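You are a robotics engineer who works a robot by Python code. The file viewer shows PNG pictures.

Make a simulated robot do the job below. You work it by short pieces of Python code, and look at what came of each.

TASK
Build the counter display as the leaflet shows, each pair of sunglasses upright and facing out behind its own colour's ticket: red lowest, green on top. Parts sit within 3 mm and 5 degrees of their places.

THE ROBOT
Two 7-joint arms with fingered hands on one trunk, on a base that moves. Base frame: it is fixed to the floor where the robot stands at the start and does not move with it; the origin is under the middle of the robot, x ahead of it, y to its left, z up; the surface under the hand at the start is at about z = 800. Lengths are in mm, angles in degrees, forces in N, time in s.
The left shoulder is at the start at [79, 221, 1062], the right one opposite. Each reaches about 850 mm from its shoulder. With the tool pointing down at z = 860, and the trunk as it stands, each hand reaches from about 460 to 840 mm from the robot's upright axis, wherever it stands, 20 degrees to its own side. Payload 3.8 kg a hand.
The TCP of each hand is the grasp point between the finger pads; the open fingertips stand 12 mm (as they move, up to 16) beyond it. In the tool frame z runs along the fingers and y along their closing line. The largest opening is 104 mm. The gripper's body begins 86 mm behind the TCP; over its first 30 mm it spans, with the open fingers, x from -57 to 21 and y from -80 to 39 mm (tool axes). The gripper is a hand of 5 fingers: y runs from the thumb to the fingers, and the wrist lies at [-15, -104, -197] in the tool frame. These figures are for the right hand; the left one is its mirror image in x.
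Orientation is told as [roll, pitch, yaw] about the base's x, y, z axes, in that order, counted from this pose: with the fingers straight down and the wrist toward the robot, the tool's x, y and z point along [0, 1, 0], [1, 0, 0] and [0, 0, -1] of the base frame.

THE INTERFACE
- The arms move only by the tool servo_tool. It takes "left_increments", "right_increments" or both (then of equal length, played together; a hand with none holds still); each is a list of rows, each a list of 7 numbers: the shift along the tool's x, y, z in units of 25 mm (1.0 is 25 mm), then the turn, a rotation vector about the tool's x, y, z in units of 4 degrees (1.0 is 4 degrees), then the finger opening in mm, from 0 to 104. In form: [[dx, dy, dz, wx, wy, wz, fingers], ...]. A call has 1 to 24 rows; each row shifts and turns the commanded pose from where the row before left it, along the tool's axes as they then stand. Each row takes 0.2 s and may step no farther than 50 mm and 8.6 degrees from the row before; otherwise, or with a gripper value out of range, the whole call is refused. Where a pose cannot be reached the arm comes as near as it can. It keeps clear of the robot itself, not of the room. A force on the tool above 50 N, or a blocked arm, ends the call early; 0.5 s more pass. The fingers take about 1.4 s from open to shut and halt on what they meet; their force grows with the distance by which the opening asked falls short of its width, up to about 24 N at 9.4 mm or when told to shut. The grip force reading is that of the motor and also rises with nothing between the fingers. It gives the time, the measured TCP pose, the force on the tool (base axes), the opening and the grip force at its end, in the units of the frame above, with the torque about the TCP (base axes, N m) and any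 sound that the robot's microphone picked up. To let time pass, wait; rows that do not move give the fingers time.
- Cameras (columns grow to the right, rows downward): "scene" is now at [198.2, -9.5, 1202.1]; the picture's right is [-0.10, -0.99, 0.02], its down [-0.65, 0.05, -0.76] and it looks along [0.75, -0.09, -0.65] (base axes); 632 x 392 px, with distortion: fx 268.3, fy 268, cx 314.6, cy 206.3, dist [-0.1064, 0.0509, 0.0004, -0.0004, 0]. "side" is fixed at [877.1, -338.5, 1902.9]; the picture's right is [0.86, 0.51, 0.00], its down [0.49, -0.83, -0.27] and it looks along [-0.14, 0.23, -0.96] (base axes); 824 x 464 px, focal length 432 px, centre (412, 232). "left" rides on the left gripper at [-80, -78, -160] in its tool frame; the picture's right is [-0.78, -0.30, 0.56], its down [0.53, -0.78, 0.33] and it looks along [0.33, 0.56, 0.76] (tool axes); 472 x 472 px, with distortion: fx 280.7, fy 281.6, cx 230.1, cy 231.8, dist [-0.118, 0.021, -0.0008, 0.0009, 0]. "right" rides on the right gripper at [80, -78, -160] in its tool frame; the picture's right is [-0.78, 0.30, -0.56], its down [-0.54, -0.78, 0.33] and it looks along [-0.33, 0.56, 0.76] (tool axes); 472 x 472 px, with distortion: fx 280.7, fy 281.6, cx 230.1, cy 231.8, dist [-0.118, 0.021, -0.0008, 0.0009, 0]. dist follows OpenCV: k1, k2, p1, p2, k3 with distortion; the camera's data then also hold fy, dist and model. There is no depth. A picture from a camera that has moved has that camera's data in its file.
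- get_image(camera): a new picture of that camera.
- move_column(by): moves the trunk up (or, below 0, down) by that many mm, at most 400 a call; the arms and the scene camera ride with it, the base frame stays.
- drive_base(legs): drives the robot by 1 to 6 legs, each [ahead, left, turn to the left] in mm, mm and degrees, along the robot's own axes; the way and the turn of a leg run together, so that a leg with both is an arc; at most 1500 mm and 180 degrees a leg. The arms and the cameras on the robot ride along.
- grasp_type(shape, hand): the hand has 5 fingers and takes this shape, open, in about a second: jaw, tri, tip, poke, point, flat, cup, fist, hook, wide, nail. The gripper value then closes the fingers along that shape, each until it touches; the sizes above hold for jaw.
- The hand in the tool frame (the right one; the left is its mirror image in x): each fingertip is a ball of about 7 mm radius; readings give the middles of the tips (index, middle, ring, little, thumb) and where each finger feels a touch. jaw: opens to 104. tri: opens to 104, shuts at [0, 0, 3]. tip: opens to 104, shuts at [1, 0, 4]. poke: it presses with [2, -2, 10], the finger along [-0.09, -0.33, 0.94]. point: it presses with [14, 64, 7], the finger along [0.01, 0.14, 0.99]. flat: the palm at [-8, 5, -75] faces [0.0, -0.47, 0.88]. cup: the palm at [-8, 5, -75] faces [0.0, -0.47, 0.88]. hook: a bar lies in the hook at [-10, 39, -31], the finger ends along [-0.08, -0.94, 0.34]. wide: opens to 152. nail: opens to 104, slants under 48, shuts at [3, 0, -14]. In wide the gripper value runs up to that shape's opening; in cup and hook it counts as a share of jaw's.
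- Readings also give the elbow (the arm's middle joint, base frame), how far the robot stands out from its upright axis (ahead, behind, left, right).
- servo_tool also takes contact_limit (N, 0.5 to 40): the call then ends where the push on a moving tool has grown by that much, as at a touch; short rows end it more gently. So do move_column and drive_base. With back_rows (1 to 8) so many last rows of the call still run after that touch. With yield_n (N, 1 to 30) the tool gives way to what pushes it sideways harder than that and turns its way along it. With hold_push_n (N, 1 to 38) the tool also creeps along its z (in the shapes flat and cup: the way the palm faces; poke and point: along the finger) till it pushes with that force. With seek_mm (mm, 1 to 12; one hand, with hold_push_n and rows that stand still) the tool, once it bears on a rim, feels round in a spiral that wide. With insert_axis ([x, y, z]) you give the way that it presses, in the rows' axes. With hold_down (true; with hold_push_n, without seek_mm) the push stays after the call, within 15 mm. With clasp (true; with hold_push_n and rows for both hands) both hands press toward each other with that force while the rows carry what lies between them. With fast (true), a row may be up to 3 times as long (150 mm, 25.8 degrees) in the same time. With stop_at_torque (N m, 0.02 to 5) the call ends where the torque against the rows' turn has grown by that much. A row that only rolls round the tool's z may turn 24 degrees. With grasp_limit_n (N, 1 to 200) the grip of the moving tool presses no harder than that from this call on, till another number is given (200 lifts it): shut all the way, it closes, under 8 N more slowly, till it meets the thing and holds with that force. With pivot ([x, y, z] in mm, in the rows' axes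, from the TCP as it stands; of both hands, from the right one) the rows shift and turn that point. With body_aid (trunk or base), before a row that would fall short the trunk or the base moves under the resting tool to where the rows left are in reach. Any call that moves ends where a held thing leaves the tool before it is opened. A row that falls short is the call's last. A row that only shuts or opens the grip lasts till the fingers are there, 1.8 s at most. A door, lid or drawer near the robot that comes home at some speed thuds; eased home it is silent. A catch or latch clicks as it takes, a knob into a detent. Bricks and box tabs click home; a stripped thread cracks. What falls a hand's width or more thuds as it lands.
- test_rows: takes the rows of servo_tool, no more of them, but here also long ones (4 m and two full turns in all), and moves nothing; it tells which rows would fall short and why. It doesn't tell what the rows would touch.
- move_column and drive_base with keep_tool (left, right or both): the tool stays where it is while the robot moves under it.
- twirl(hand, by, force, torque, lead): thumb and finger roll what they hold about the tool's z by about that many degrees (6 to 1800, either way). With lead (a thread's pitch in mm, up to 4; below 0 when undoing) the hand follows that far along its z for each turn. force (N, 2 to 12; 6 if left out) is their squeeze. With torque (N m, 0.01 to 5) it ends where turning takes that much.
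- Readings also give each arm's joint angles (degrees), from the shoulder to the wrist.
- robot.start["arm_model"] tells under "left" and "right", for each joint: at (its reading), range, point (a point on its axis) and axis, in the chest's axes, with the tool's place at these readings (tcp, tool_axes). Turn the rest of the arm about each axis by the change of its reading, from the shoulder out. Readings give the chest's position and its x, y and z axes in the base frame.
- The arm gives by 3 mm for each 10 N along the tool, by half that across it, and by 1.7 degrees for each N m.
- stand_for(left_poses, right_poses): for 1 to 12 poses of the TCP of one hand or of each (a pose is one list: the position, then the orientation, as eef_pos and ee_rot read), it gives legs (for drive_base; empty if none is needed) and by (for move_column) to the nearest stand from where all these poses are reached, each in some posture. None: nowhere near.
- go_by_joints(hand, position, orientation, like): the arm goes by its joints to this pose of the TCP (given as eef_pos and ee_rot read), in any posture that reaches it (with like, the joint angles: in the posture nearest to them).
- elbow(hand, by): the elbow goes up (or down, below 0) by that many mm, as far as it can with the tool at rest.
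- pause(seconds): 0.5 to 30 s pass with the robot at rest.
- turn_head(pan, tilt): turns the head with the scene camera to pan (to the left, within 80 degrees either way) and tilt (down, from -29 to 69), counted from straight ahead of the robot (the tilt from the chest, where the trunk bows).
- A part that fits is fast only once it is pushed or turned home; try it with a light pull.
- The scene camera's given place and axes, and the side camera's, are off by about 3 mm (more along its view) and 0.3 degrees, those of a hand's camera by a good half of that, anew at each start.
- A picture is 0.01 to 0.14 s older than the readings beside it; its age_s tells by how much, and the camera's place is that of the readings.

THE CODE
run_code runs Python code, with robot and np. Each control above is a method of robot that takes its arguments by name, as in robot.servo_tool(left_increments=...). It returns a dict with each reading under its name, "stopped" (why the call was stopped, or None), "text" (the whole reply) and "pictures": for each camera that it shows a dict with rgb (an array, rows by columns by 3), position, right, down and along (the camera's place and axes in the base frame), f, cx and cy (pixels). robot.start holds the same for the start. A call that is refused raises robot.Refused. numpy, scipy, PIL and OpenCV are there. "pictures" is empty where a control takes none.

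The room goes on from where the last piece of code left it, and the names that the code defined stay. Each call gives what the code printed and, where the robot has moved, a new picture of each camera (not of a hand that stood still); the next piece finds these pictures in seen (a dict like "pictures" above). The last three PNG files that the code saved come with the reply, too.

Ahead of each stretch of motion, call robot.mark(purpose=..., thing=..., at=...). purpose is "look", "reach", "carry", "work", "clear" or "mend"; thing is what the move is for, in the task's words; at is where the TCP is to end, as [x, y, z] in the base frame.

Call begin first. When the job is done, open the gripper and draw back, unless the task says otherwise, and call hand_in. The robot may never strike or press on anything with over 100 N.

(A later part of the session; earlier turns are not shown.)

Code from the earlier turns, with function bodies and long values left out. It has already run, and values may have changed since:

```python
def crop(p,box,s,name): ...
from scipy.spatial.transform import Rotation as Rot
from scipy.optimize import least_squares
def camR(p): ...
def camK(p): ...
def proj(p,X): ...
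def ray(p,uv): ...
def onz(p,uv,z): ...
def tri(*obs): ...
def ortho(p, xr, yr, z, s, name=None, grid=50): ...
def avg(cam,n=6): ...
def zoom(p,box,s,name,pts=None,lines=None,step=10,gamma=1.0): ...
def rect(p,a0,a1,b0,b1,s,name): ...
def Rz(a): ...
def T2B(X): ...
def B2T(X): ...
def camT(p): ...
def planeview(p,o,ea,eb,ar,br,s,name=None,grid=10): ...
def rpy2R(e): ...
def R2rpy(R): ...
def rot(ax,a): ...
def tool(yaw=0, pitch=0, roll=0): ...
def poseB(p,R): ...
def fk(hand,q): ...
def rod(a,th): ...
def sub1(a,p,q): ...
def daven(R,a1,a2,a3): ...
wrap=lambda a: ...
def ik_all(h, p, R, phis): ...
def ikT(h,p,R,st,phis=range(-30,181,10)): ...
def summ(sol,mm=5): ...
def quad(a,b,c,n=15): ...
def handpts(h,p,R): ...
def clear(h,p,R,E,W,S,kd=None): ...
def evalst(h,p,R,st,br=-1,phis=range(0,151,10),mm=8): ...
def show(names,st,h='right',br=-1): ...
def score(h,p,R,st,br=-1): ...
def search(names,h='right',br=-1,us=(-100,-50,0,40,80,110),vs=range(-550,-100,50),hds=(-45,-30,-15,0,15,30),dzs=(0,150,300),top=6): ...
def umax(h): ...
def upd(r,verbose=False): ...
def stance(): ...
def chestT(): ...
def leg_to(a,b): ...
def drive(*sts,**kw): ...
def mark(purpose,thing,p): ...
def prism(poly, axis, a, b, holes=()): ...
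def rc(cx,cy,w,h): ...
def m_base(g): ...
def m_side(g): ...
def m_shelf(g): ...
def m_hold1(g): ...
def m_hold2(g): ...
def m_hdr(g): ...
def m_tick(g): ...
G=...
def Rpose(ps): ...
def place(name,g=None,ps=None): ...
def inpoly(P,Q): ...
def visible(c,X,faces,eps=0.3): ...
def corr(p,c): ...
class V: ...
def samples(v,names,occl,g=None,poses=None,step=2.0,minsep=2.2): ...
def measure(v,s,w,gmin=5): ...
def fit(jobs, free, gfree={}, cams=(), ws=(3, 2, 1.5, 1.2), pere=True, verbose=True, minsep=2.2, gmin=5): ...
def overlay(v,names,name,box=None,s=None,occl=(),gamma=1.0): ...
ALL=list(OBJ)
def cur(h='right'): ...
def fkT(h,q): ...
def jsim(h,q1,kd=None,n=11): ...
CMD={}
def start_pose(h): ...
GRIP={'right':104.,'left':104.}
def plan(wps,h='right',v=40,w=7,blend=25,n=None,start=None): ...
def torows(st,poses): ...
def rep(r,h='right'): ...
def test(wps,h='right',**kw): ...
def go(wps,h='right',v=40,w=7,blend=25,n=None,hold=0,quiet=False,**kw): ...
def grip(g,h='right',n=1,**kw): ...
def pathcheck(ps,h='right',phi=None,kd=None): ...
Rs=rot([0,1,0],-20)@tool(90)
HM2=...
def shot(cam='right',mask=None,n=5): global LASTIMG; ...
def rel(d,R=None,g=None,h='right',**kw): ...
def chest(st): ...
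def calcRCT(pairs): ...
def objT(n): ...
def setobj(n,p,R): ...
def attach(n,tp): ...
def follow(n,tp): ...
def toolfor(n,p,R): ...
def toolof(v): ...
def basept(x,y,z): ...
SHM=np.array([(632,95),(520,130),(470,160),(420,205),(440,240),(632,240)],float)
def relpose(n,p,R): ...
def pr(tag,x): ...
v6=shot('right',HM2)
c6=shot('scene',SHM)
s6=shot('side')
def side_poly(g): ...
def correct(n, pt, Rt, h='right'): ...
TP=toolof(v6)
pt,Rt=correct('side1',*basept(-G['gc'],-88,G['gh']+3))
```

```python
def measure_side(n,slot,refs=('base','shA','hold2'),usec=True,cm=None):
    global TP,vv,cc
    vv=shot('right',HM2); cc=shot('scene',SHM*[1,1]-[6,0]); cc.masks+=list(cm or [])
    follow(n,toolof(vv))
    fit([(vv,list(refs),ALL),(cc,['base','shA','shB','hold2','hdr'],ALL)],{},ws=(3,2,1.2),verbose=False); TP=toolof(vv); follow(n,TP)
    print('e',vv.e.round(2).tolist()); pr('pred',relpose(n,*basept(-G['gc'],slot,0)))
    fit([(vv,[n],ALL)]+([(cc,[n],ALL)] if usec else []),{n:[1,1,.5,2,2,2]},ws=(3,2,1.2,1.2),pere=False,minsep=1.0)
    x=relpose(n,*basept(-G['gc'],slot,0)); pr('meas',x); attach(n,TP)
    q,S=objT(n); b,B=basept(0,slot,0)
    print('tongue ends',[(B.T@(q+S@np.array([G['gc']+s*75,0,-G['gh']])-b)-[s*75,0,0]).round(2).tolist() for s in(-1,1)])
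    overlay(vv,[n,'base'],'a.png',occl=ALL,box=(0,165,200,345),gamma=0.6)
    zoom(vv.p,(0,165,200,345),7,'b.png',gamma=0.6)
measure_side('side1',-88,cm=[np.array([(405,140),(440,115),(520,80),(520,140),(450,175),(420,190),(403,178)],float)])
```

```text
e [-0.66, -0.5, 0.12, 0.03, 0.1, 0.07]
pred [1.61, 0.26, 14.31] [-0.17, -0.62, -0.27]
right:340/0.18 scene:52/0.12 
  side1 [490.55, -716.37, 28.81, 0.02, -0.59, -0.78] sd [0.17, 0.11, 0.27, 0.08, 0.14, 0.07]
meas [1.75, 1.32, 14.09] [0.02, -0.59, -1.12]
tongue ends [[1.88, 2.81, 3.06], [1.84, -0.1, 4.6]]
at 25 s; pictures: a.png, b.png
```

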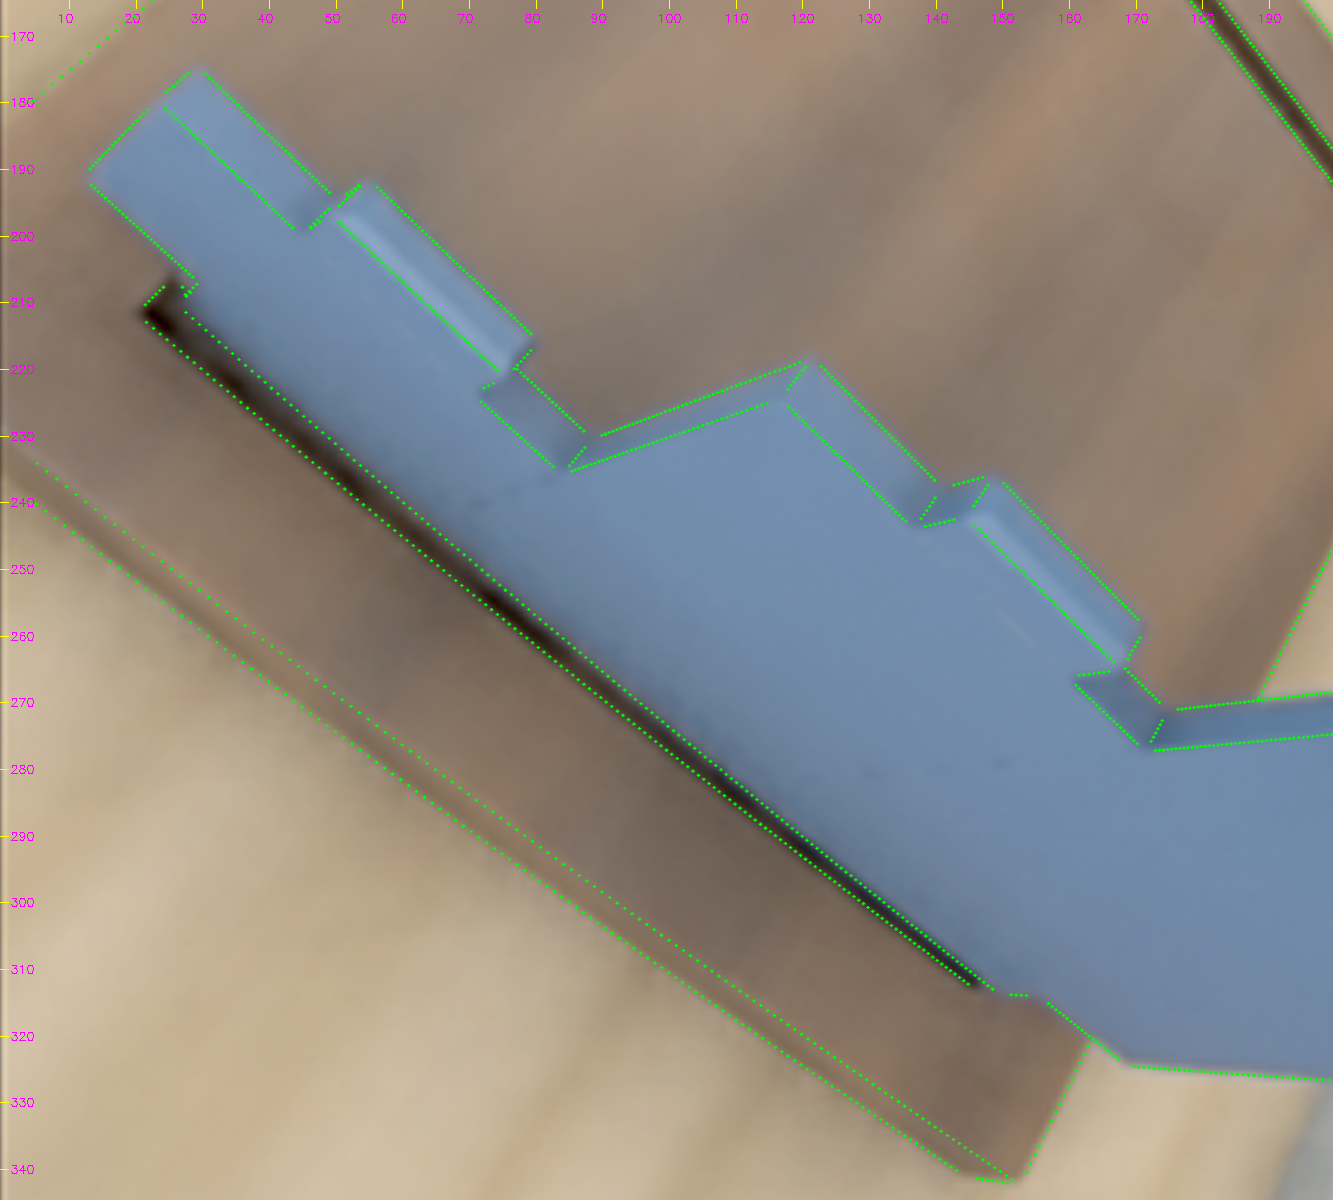

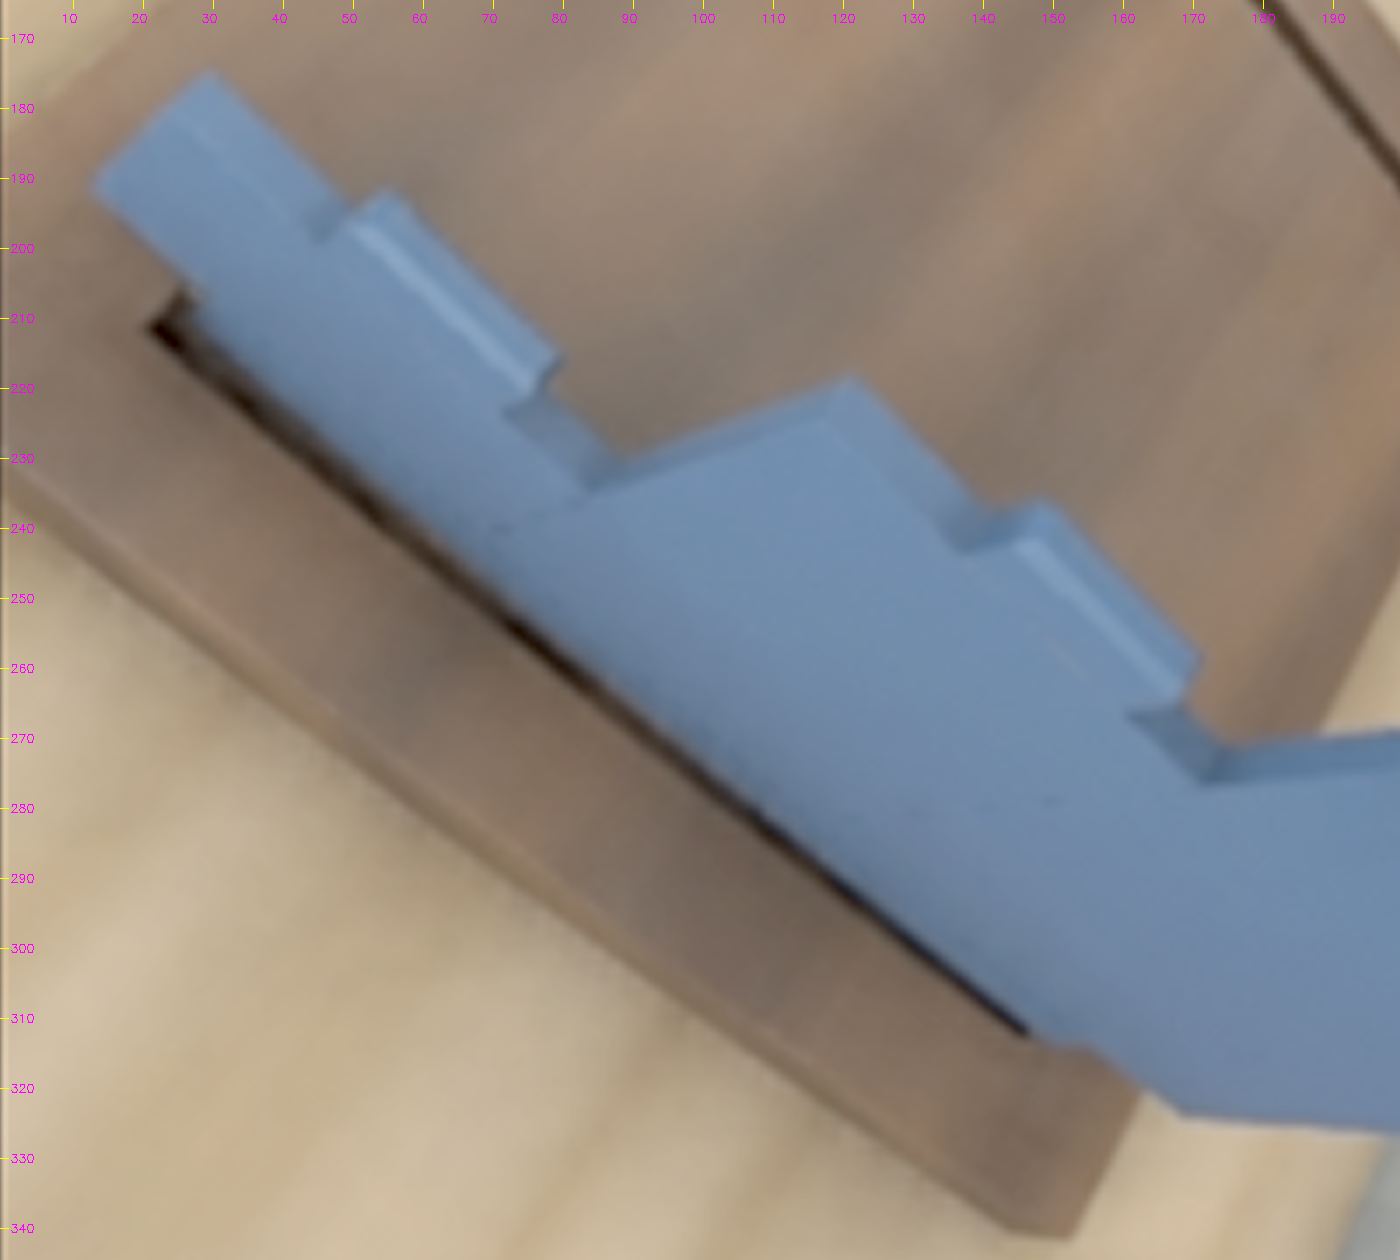

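```python
b,B=basept(-G['gc'],-88,G['gh']+2)
pt,Rt=correct('side1',b,Rz(0.25)@B); print(pt-start_pose('right')[0],R2rpy(Rt))
mark('work','first side panel into the base slot',pt-[0,0,12])
st=start_pose('right'); ps=[(pt,Rt,0),(pt,Rt,0)]+[(pt-[0,0,z],Rt,0) for z in (1.5,3,5,7.5,10,12.5,14)]
def run(ps,h='right',**kw):
    r=upd(robot.servo_tool(**{h+'_increments':torows(start_pose(h),ps)},**kw)); GRIP[h]=ps[-1][2]
    if r['stopped'] or kw.get('hold_push_n') or kw.get('yield_n'): CMD.pop(h,None)
    else: CMD[h]=ps[-1][:2]
    rep(r,h); return r
r=run(ps,contact_limit=5)
```

```text
[-0.6 -0.5 -2.2] [-18.3  -1.8  96.1]
t 27.1 stop stopped in row 9 (right hand): the force on the tool changed by as much as was asked; the commanded pose now lies on the row's line, as far along as the tool got | p [ 524.7 -717.4  930.9] rpy [-18.5  -1.5  95.7] F [-0.7 -0.1  0.3] T [0.02, -0.03, -0.01] gap 0.6 gf 24.2 q [54, 106, -86, 88, 151, -64, -138] E [ 216. -745. 1290.]
   > right_touch: [[9.9, 2.6, 4.4], [-7.6, 0.9, 2.5], -, -, [0.2, -3.4, 3.4]]
   > right joints allow a turn about the tool's z of: [120.0, -80.0]
at 27 s; pictures: scene, right, side
```

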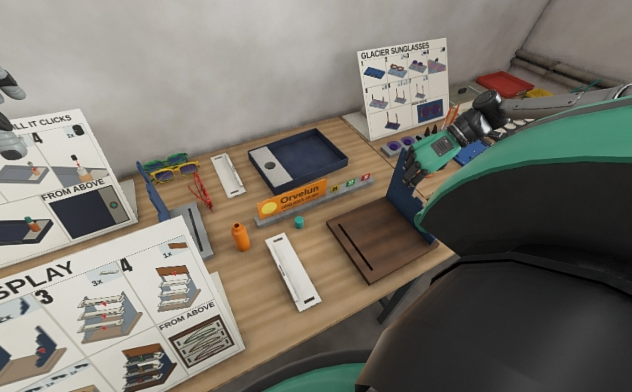

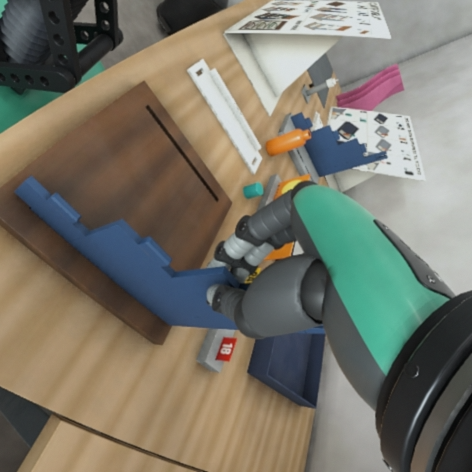

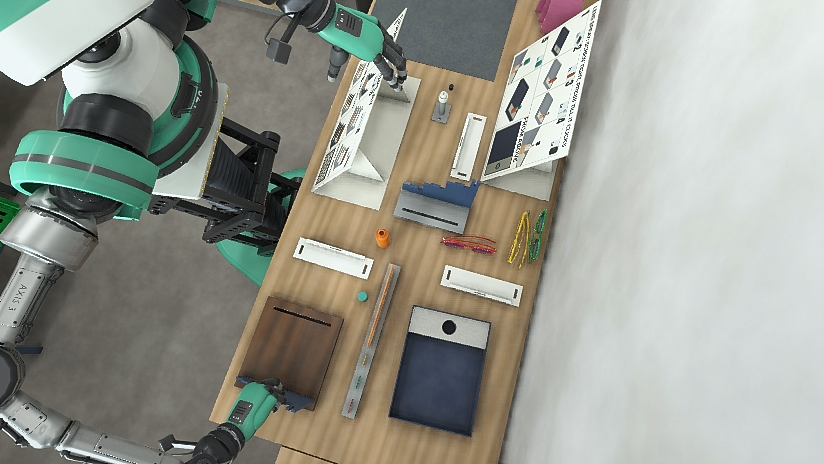

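```python
measure_side('side1',-88,cm=[np.array([(400,146),(440,115),(520,80),(520,140),(450,175),(420,196),(400,186)],float)])
```

```text
e [-1.16, -0.7, 0.1, 0.04, 0.12, -0.04]
pred [-0.11, -0.18, 0.65] [0.03, 0.42, 0.27]
right:259/0.20 scene:31/0.09 
  side1 [489.47, -717.55, 15.25, 0.12, 0.06, 0.29] sd [0.2, 0.16, 0.3, 0.15, 0.18, 0.08]
meas [0.67, 0.15, 0.52] [0.12, 0.06, -0.05]
tongue ends [[0.66, 0.24, -9.64], [0.66, 0.1, -9.79]]
at 27 s; pictures: a.png, b.png
```

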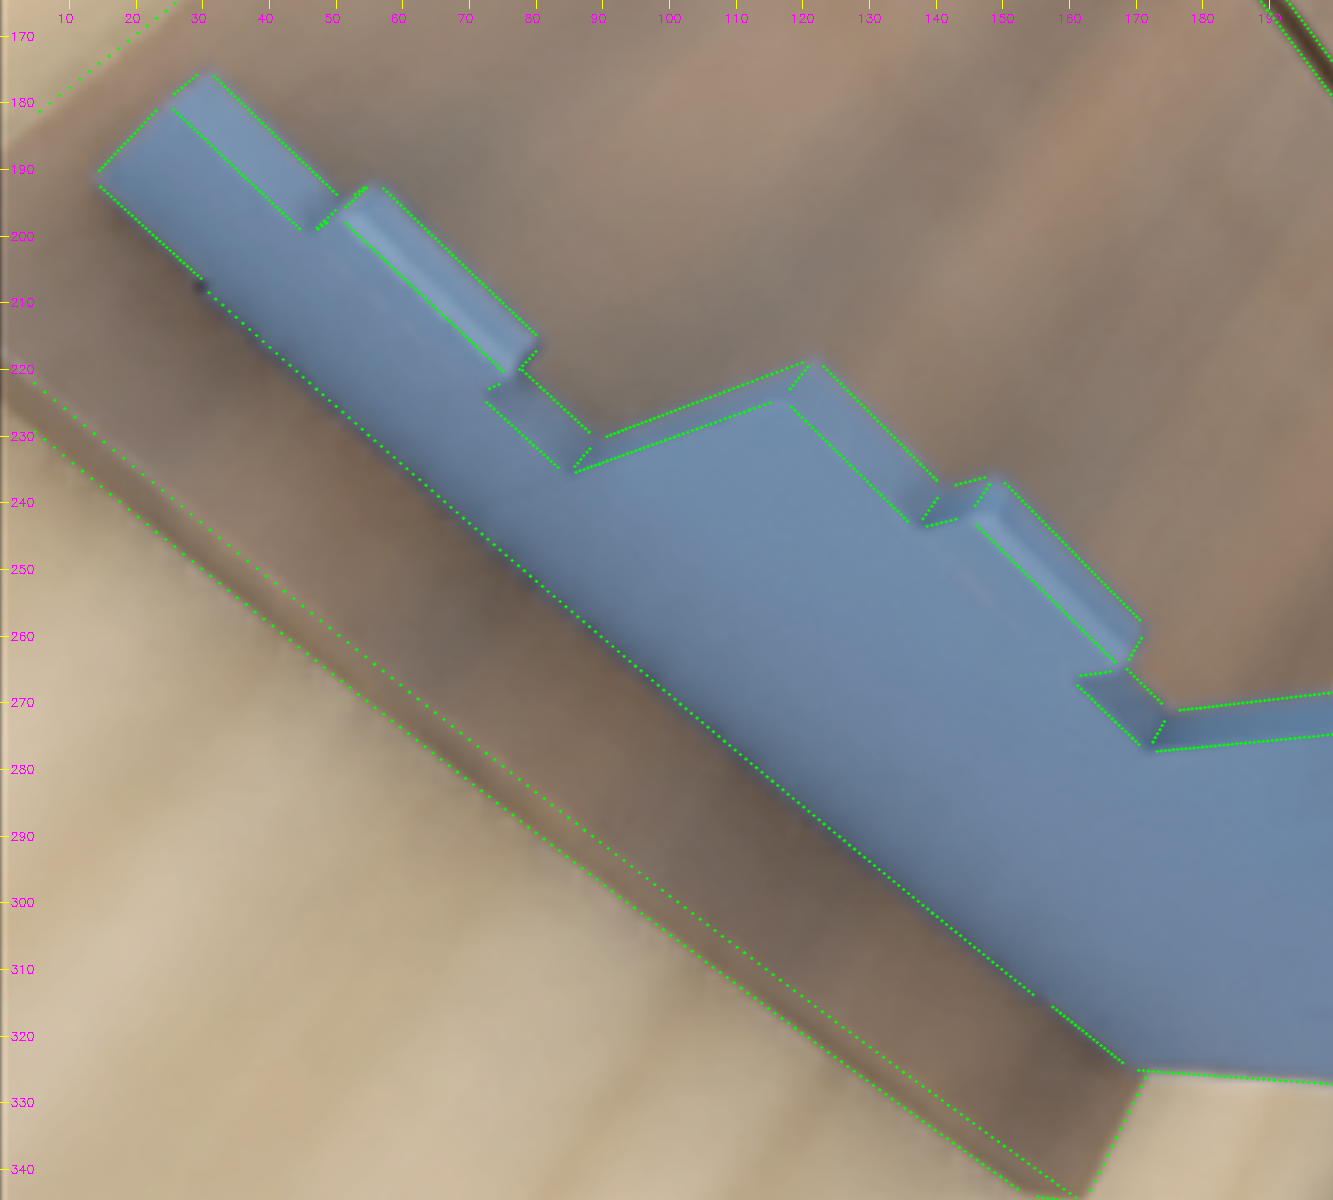

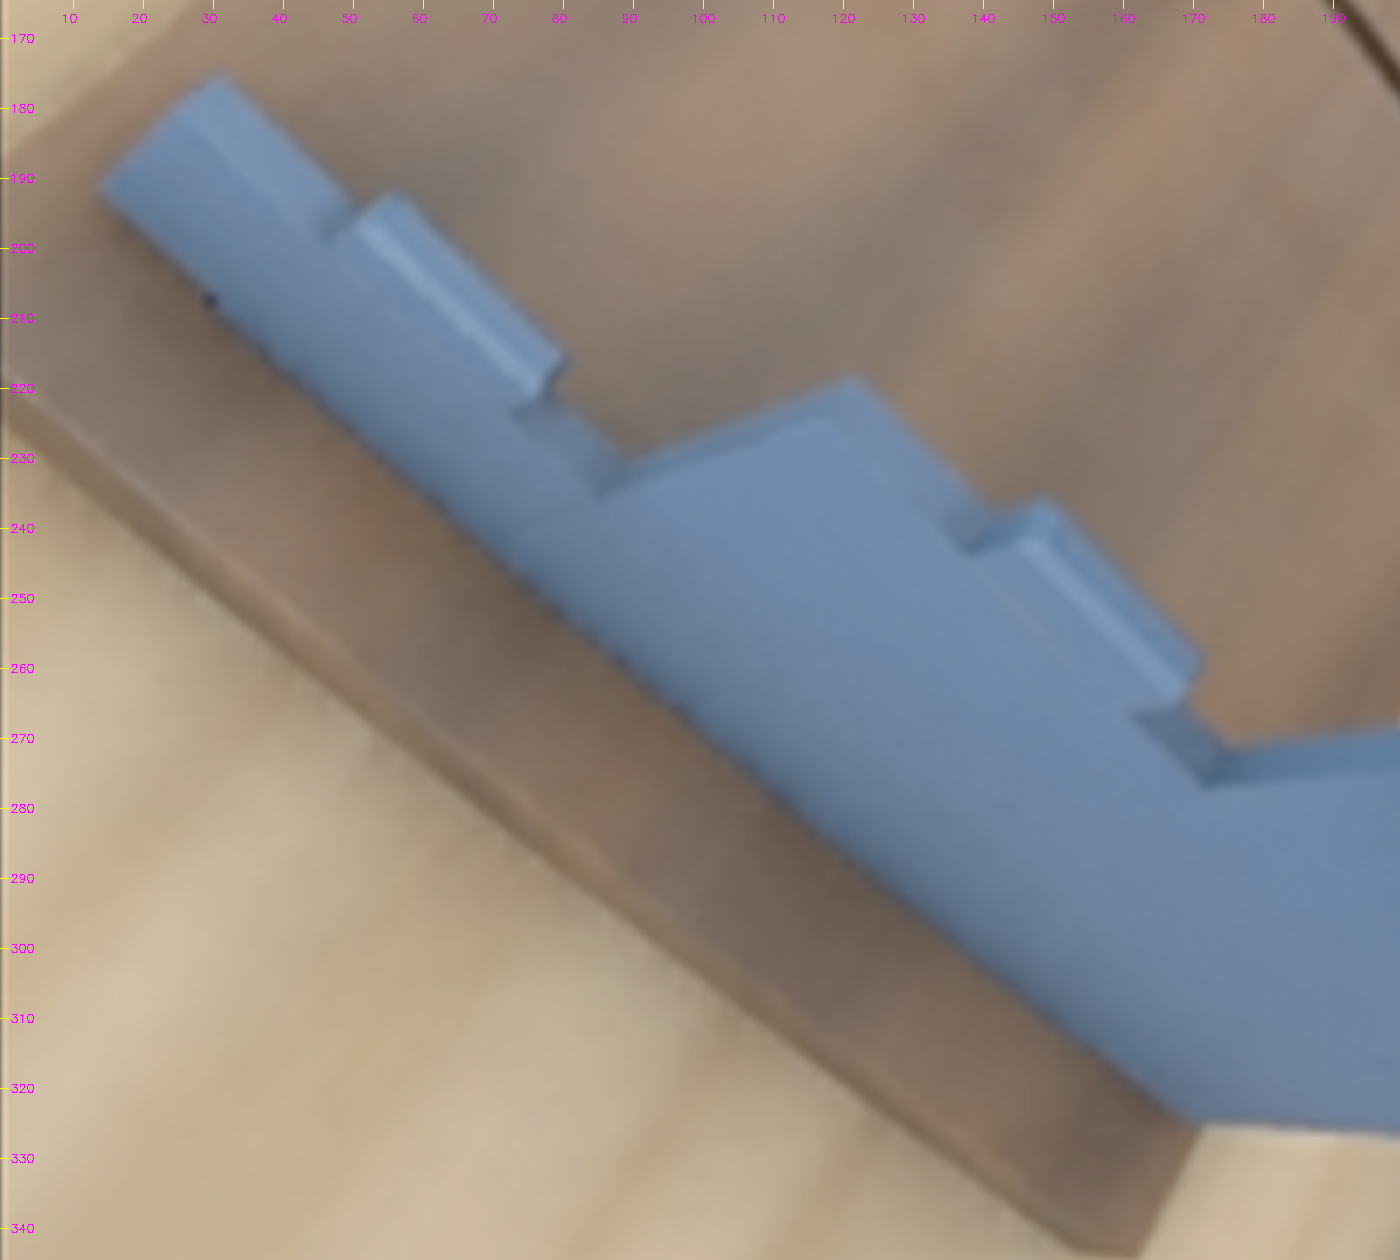

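```python
def push(N,n=4,h='right',axis=(0,0,-1),**kw):
    R=cur(h)[1]; r=upd(robot.servo_tool(**{h+'_increments':[[0,0,0,0,0,0,GRIP[h]]]*n},hold_push_n=N,insert_axis=[float(a) for a in R.T@np.array(axis,float)],**kw)); CMD.pop(h,None); rep(r,h); return r
try: r=push(10,4)
except robot.Refused as e: print(e)
```

```text
t 28.2 stop None | p [ 523.7 -714.9  930.6] rpy [-18.6  -1.6  95.8] F [-1.7 -0.4  9.9] T [0.0, 0.0, 0.0] gap 1.0 gf 24.1 q [54, 106, -86, 87, 152, -64, -138] E [ 217. -746. 1289.]
   > right_mean force: [-1.36, -0.25, 6.73]
   > right_touch: [[9.0, 3.6, 3.2], [-7.7, 0.6, 2.9], -, -, [0.2, -3.9, 4.1]]
   > right joints allow a turn about the tool's z of: [120.0, -80.0]
at 28 s; pictures: scene, side
```

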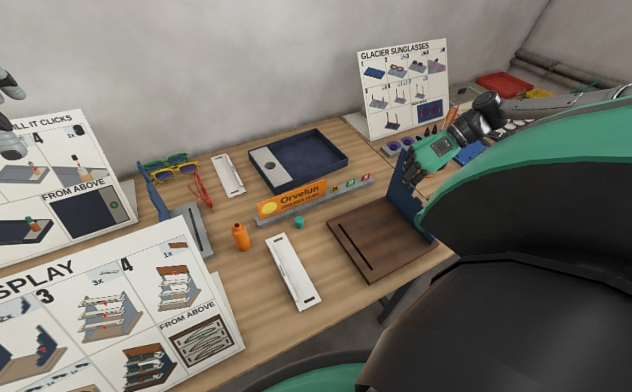

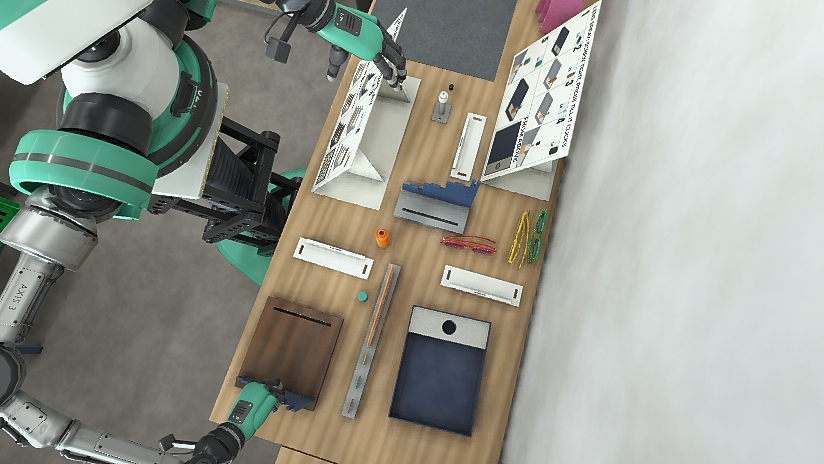

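```python
setobj('side1',*basept(-G['gc'],-88,0))
mark('clear','first side panel',(520,-716,1020))
r=grip(30)
p,R=cur()
wp=[(p+[-12,0,95],R,30),((620,-480,1050),Rs,30),((733,-146,1040),Rs,30),((738,-144.3,1000),Rs,28)]
ps=test(wp,v=45,blend=50)
print([int(max([x[2] for x in evalst('right',q,S,chestT(),phis=[60],mm=0)],default=-1)) for q,S,g in ps])
mark('reach','second side panel',(753,-144,930))
r=go(wp,v=45,blend=50)
```

```text
t 30.7 stop None | p [ 525.3 -716.8  931.1] rpy [-18.5  -1.5  95.8] F [ 1.5 -0.2  0.7] T [-0.0, -0.01, 0.03] gap 30.2 gf 0.1 q [54, 106, -86, 87, 151, -64, -138] E [ 218. -747. 1289.]
   > right_mean force: [-0.06, 0.05, 0.07]
   > right joints allow a turn about the tool's z of: [120.0, -80.0]
   tips [[8.7, 22.6, 4.2], [-8.1, 22.3, 3.3], [-25.1, -7.1, -55.8], [-37.2, -7.8, -63.5], [-0.2, -22.7, 2.7]]
19 rows: every row is in reach
[202, 238, 271, 282, 286, 290, 275, 243, 208, 175, 146, 123, 109, 107, 110, 92, 80, 67, 61]
t 34.9 stop None | p [ 734.1 -140.5  996.3] rpy [-20.   -0.2  90.2] F [1.3 0.3 0.4] T [-0.02, -0.03, -0.01] gap 29.0 gf 0.0 q [67, 24, -64, 77, 72, -58, -43] E [ 475. -502. 1153.]
   > right joints allow a turn about the tool's z of: [180.0, -60.0]
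at 35 s; pictures: scene, right, side
```

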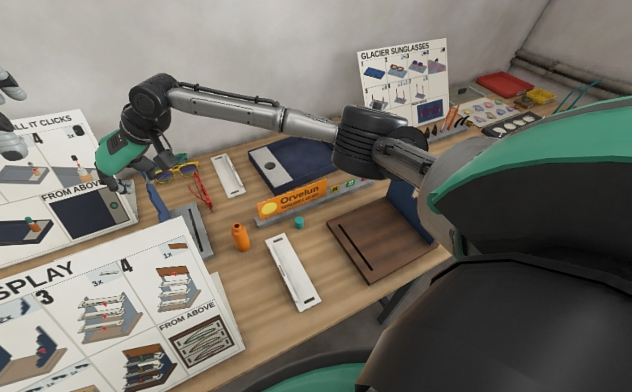

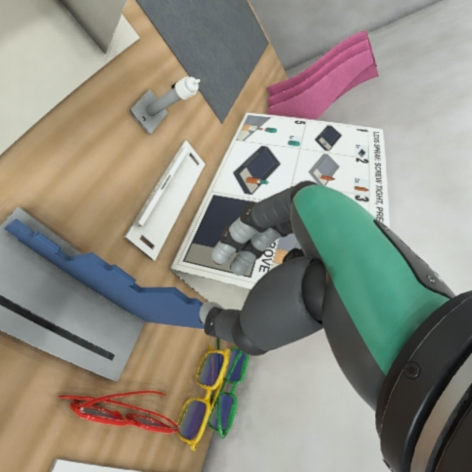

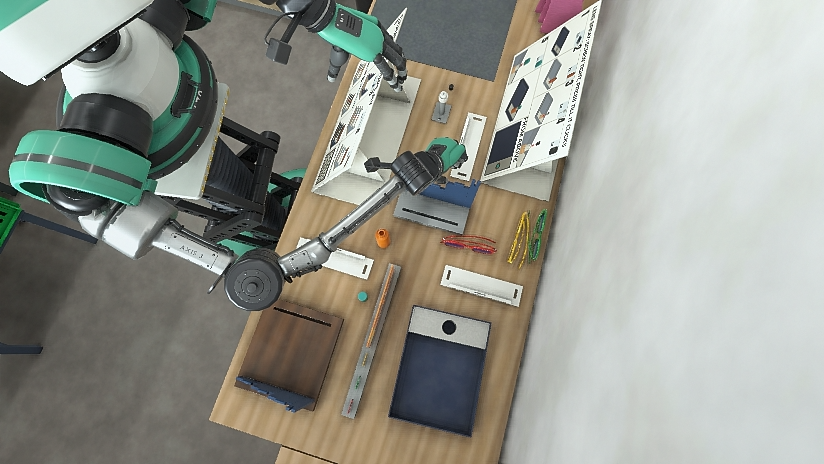

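```python
def locate(refs,mask=HM2,ws=(3,2,1.2)):
    global TP,vv
    vv=shot('right',mask); fit([(vv,list(refs),ALL)],{},ws=ws,verbose=False); TP=toolof(vv)
    print('tool',TP[0],R2rpy(TP[1]),'e',vv.e.round(2).tolist()); return vv
def aim(p,R,h='right'):
    # commanded pose that brings the measured tool pose TP to (p,R)
    p0,R0=start_pose(h); return p0+(np.array(p,float)-TP[0]),R@TP[1].T@R0
v7=locate(['side2','hold1','shC'])
GL={'a':v7}
pt,Rt=aim((753,-143.2,930),Rs)
r=go([(pt+[-5,0,25],Rt,26),(pt,Rt,22)],v=18,blend=15)
v8=locate(['side2','hold1','shC'])
```

```text
tool [ 734.1 -141.2  996. ] [-20.   -0.1  90.2] e [-0.42, 0.07, -0.42, 0.04, 0.05, 0.05]
t 36.5 stop None | p [ 754.1 -144.5  930. ] rpy [-20.   -0.2  90.2] F [-0.  -1.  -0.5] T [0.03, 0.02, -0.05] gap 23.5 gf 0.0 q [63, 20, -64, 66, 73, -51, -52] E [ 468. -480. 1130.]
   > right joints allow a turn about the tool's z of: [160.0, -40.0]
tool [ 753.7 -143.6  929. ] [-20.1  -0.2  90.2] e [-0.66, 0.22, -0.49, 0.03, -0.03, 0.02]
at 37 s; pictures: scene, right, side
```

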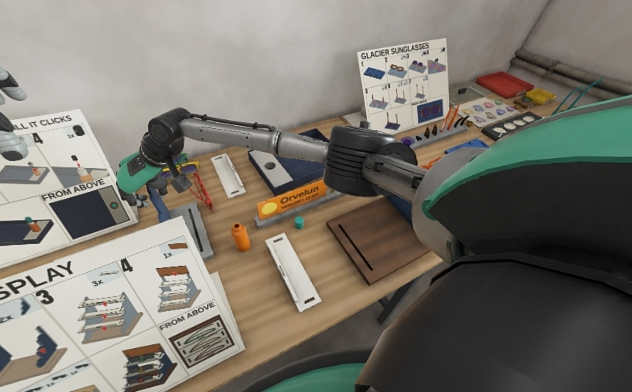

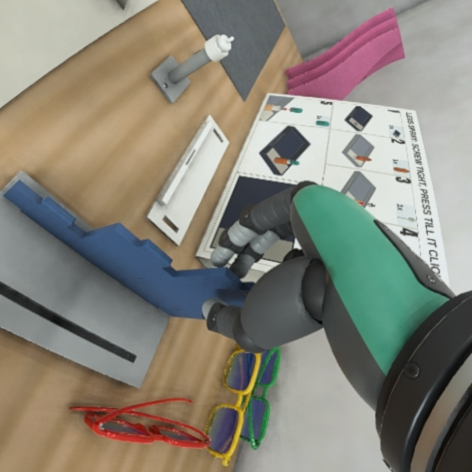

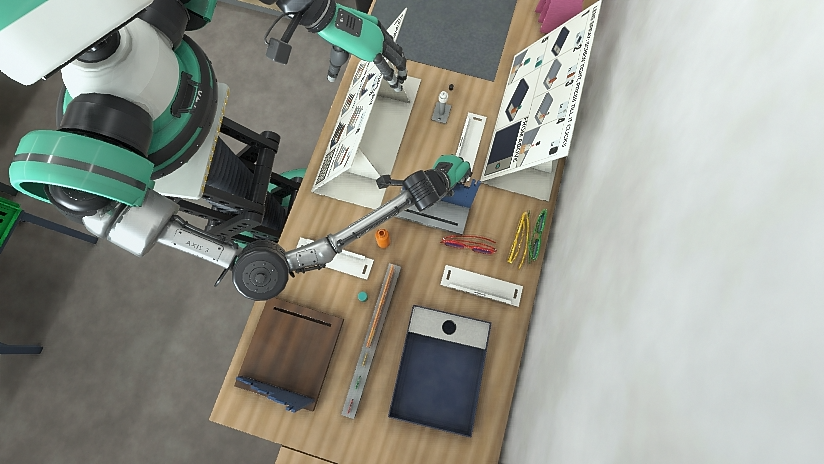

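```python
r=grip(0); attach('side2',TP)
mark('carry','second side panel',(523,-540,931))
r=rel((0,0,22),v=8,contact_limit=8)
if not r['stopped']:
    b,B=basept(-G['gc'],88,G['gh']+16)
    pt,Rt=toolfor('side2',b,Rz(4)@B); pt=toolfor('side2',b,B)[0]
    p,R=start_pose('right')
    wp=[((p[0],p[1]-3,1045),R),((735,-300,1048),R),((545,-515,1045),Rt),((pt[0],pt[1],1005),Rt),(pt,Rt)]
    ps=test(wp,v=42,blend=50)
    r=go(wp,v=42,blend=50)
```

```text
t 38.6 stop None | p [ 754.  -143.4  930.3] rpy [-20.   -0.4  90. ] F [1.9 0.8 0.8] T [0.09, -0.03, -0.04] gap 0.0 gf 24.0 q [63, 20, -64, 66, 73, -51, -52] E [ 468. -480. 1130.]
   > right_mean force: [0.08, 0.17, 0.25]
   > right_touch: [[10.9, -0.1, 4.3], [-6.3, 0.3, 2.7], -, -, [1.6, -6.3, 3.1]]
   > right joints allow a turn about the tool's z of: [160.0, -40.0]
   tips [[10.7, 3.4, 3.9], [-5.9, 3.9, 2.9], [-24.1, -6.8, -62.7], [-36.3, -8.2, -68.3], [2.1, -11.0, 3.1]]
t 40.2 stop None | p [ 752.5 -144.2  952.4] rpy [-19.9   0.1  90.2] F [ 0.4  0.4 -0.1] T [-0.01, 0.0, -0.02] gap 0.0 gf 24.1 q [66, 21, -66, 68, 74, -53, -50] E [ 473. -488. 1142.]
   > right_touch: [[11.4, 0.1, 4.6], [-7.8, 1.8, 2.3], -, -, [0.8, -5.4, 2.7]]
   > right joints allow a turn about the tool's z of: [160.0, -40.0]
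17 rows: every row is in reach
t 44.1 stop None | p [ 524.2 -544.9  955.9] rpy [-20.2  -0.1  94.5] F [ 0.1 -0.9  0.5] T [0.02, -0.0, 0.0] gap 1.4 gf 24.1 q [49, 110, -76, 122, 136, -39, -110] E [ 207. -742. 1312.]
   > right_touch: [[8.2, 2.0, 3.7], [-12.6, 0.1, 1.9], -, -, [0.7, -5.1, 3.0]]
   > right joints allow a turn about the tool's z of: [80.0, -140.0]
at 44 s; pictures: scene, right, side
```

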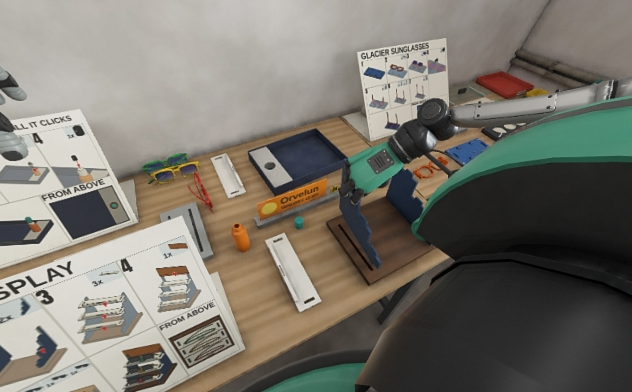

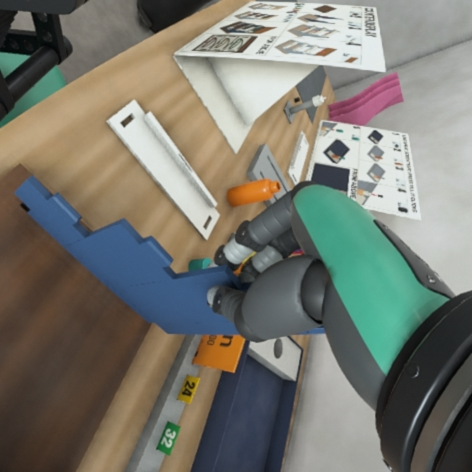

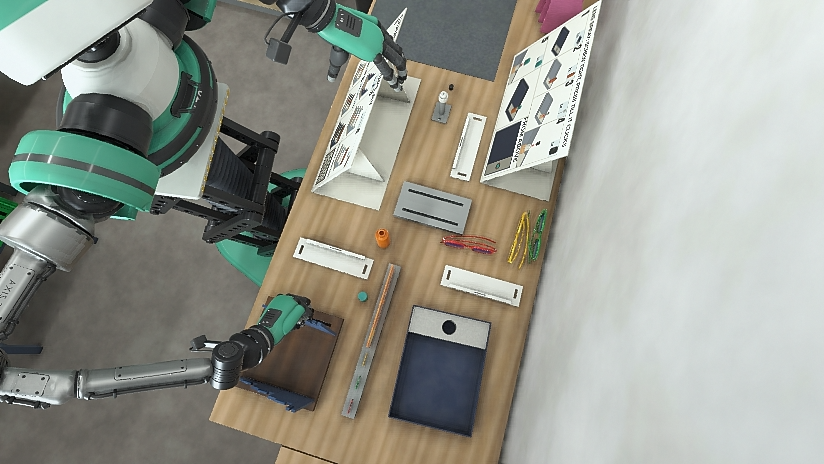

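```python
vv=shot('right',HM2); cc=shot('scene',SHM*[1,1]-[6,0]); ss=shot('side')
cc.masks.append(np.array([(337,205),(338,165),(400,125),(520,80),(520,140),(405,170),(365,195),(358,208)],float))
follow('side2',toolof(vv))
fit([(vv,['base','shA','hold2'],ALL),(cc,['base','shA','shB','hold2','hdr'],ALL)],{},ws=(3,2,1.2)); TP=toolof(vv); follow('side2',TP); print(vv.e)
def pnpfit(n,v,pts,uv,sg=(2,2,2,8,8,8),piv=None):
    p0,R0=objT(n); piv=TP[0] if piv is None else piv
    def mk(x): dR=Rot.from_rotvec(np.radians(x[3:])).as_matrix(); return piv+dR@(p0-piv)+x[:3],dR@R0
    def f(x):
        p,R=mk(x); return np.r_[(proj(v.c(),np.array(pts,float)@R.T+p)-uv).ravel(),x/np.array(sg)]
    s=least_squares(f,np.zeros(6)); setobj(n,*mk(s.x)); print('pnp',s.x.round(2).tolist(),s.fun[:-6].round(1).tolist())
zoom(vv.p,(0,165,250,345),6,'a.png',gamma=0.6)
overlay(vv,['side2','base'],'b.png',occl=ALL,box=(0,155,250,345),gamma=0.6)
```

```text
right:485/0.17 scene:370/0.09 
[-0.4  0.2  0.2  0.   0.1  0. ]
at 44 s; pictures: a.png, b.png
```

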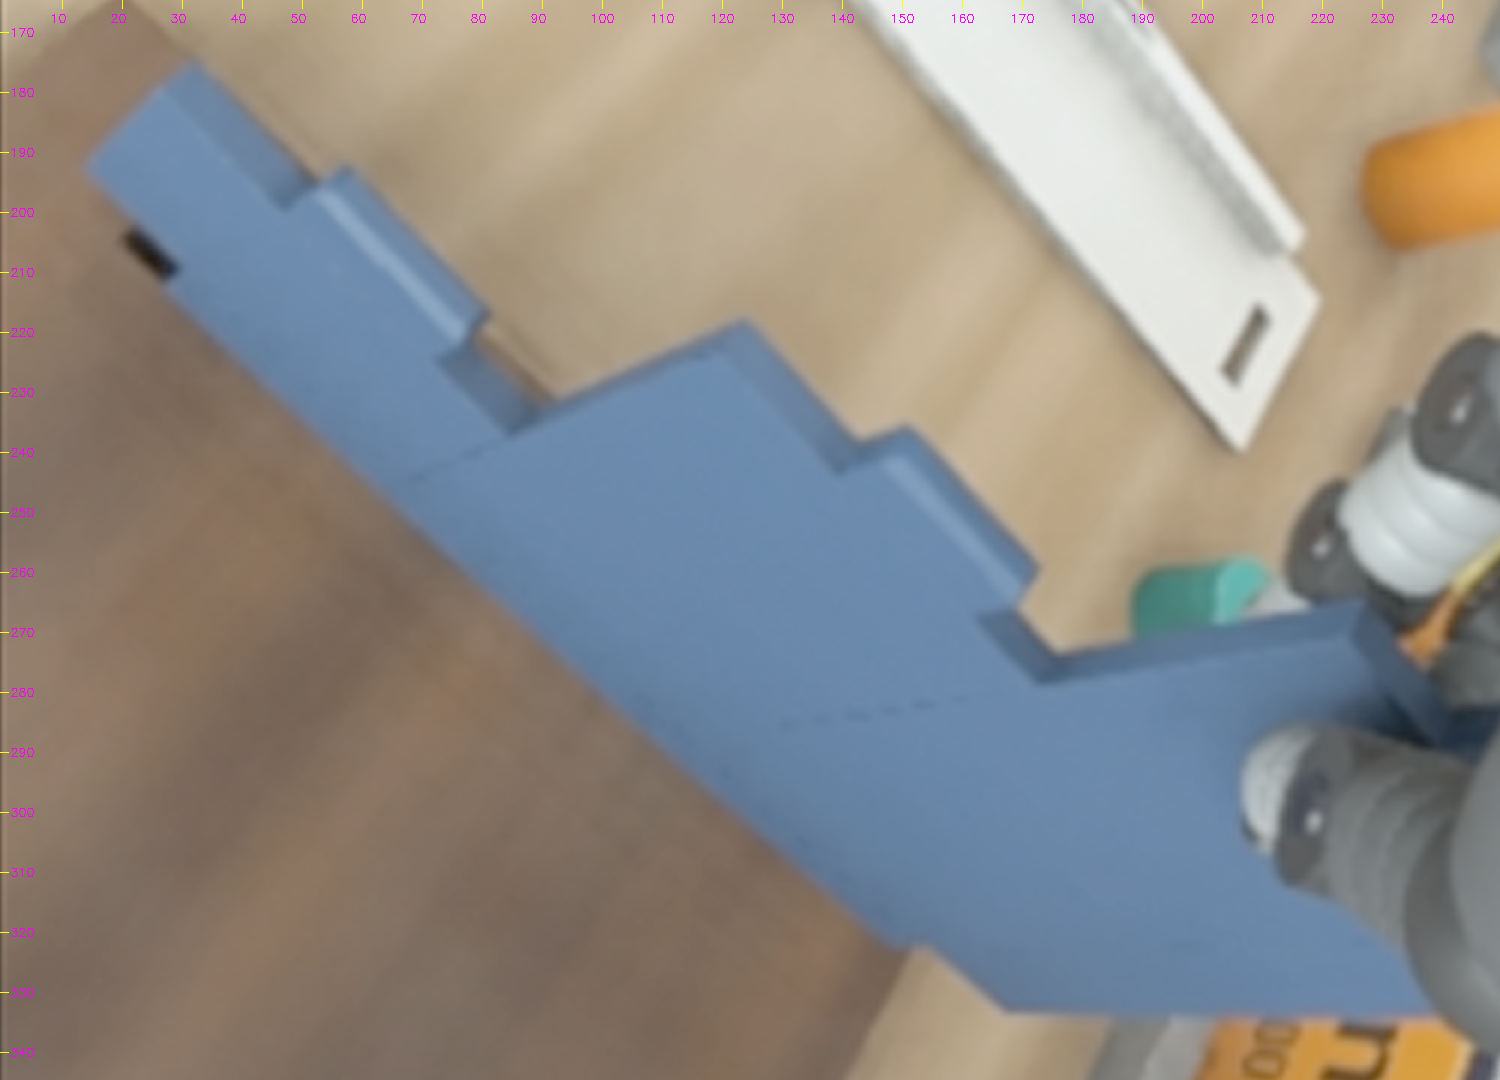

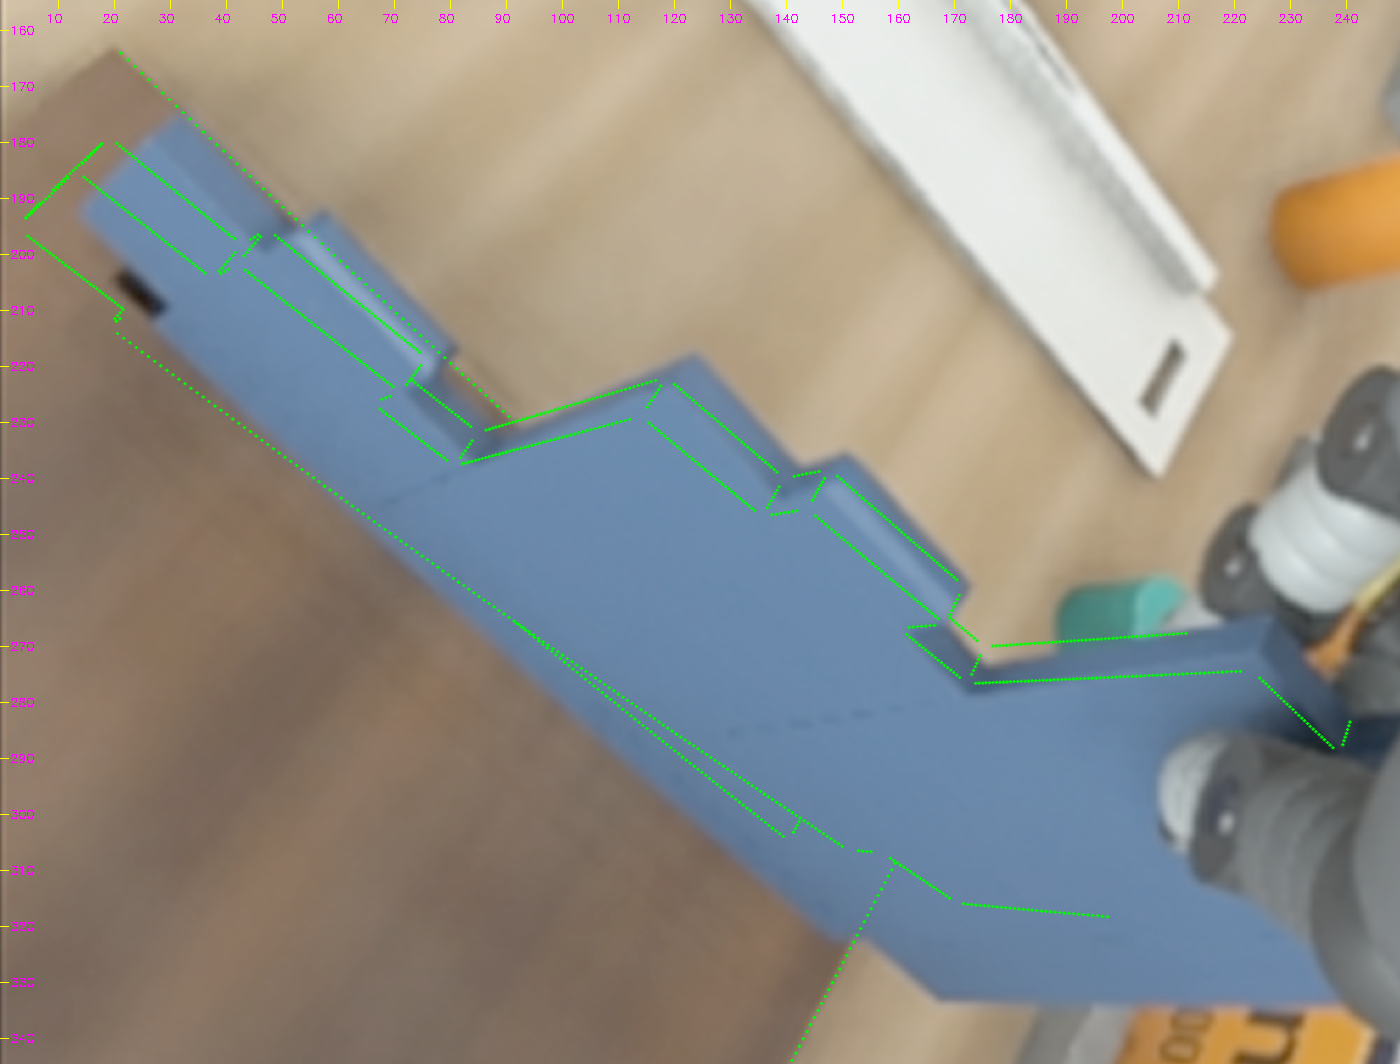

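```python
f=-G['sL']/2; hs=G['st']/2
pnpfit('side2',vv,[(f,-hs,0),(f,hs,G['s0']),(f+56,-hs,G['s0']),(f+56,hs,G['s0']+48),(f+112,-hs,G['s0']+48),(f+112,hs,G['s0']+96),(-f,-hs,0)],
       np.array([(14,192.3),(32,175),(85,237),(123.7,217.7),(173.5,278.7),(227,264.5),(167.3,333.3)]))
pr('pnp',relpose('side2',*basept(-G['gc'],88,0)))
fit([(vv,['side2'],ALL),(cc,['side2'],ALL)],{'side2':[2,2,1.5,3,3,3]},ws=(3,2,1.2,1.2),pere=False,minsep=1.0); pr('meas',relpose('side2',*basept(-G['gc'],88,0))); attach('side2',TP)
overlay(vv,['side2','base'],'a.png',occl=ALL,box=(0,155,250,345),gamma=0.6); overlay(cc,['side2','base','side1'],'b.png',occl=ALL)
```

```text
pnp [0.61, -1.06, 0.84, -4.08, -2.13, -7.91] [-0.3, 0.1, 0.5, -0.3, -0.3, 0.6, 0.5, -0.1, -0.8, 0.2, -0.0, -0.3, 0.3, -0.5]
pnp [6.41, -10.32, 27.09] [-4.02, -2.08, -3.73]
right:358/0.15 scene:71/0.15 
  side2 [493.9, -552.37, 42.01, -4.15, -2.21, -3.63] sd [0.14, 0.11, 0.29, 0.1, 0.14, 0.07]
meas [6.07, -10.71, 27.28] [-4.15, -2.21, -3.97]
at 44 s; pictures: a.png, b.png
```

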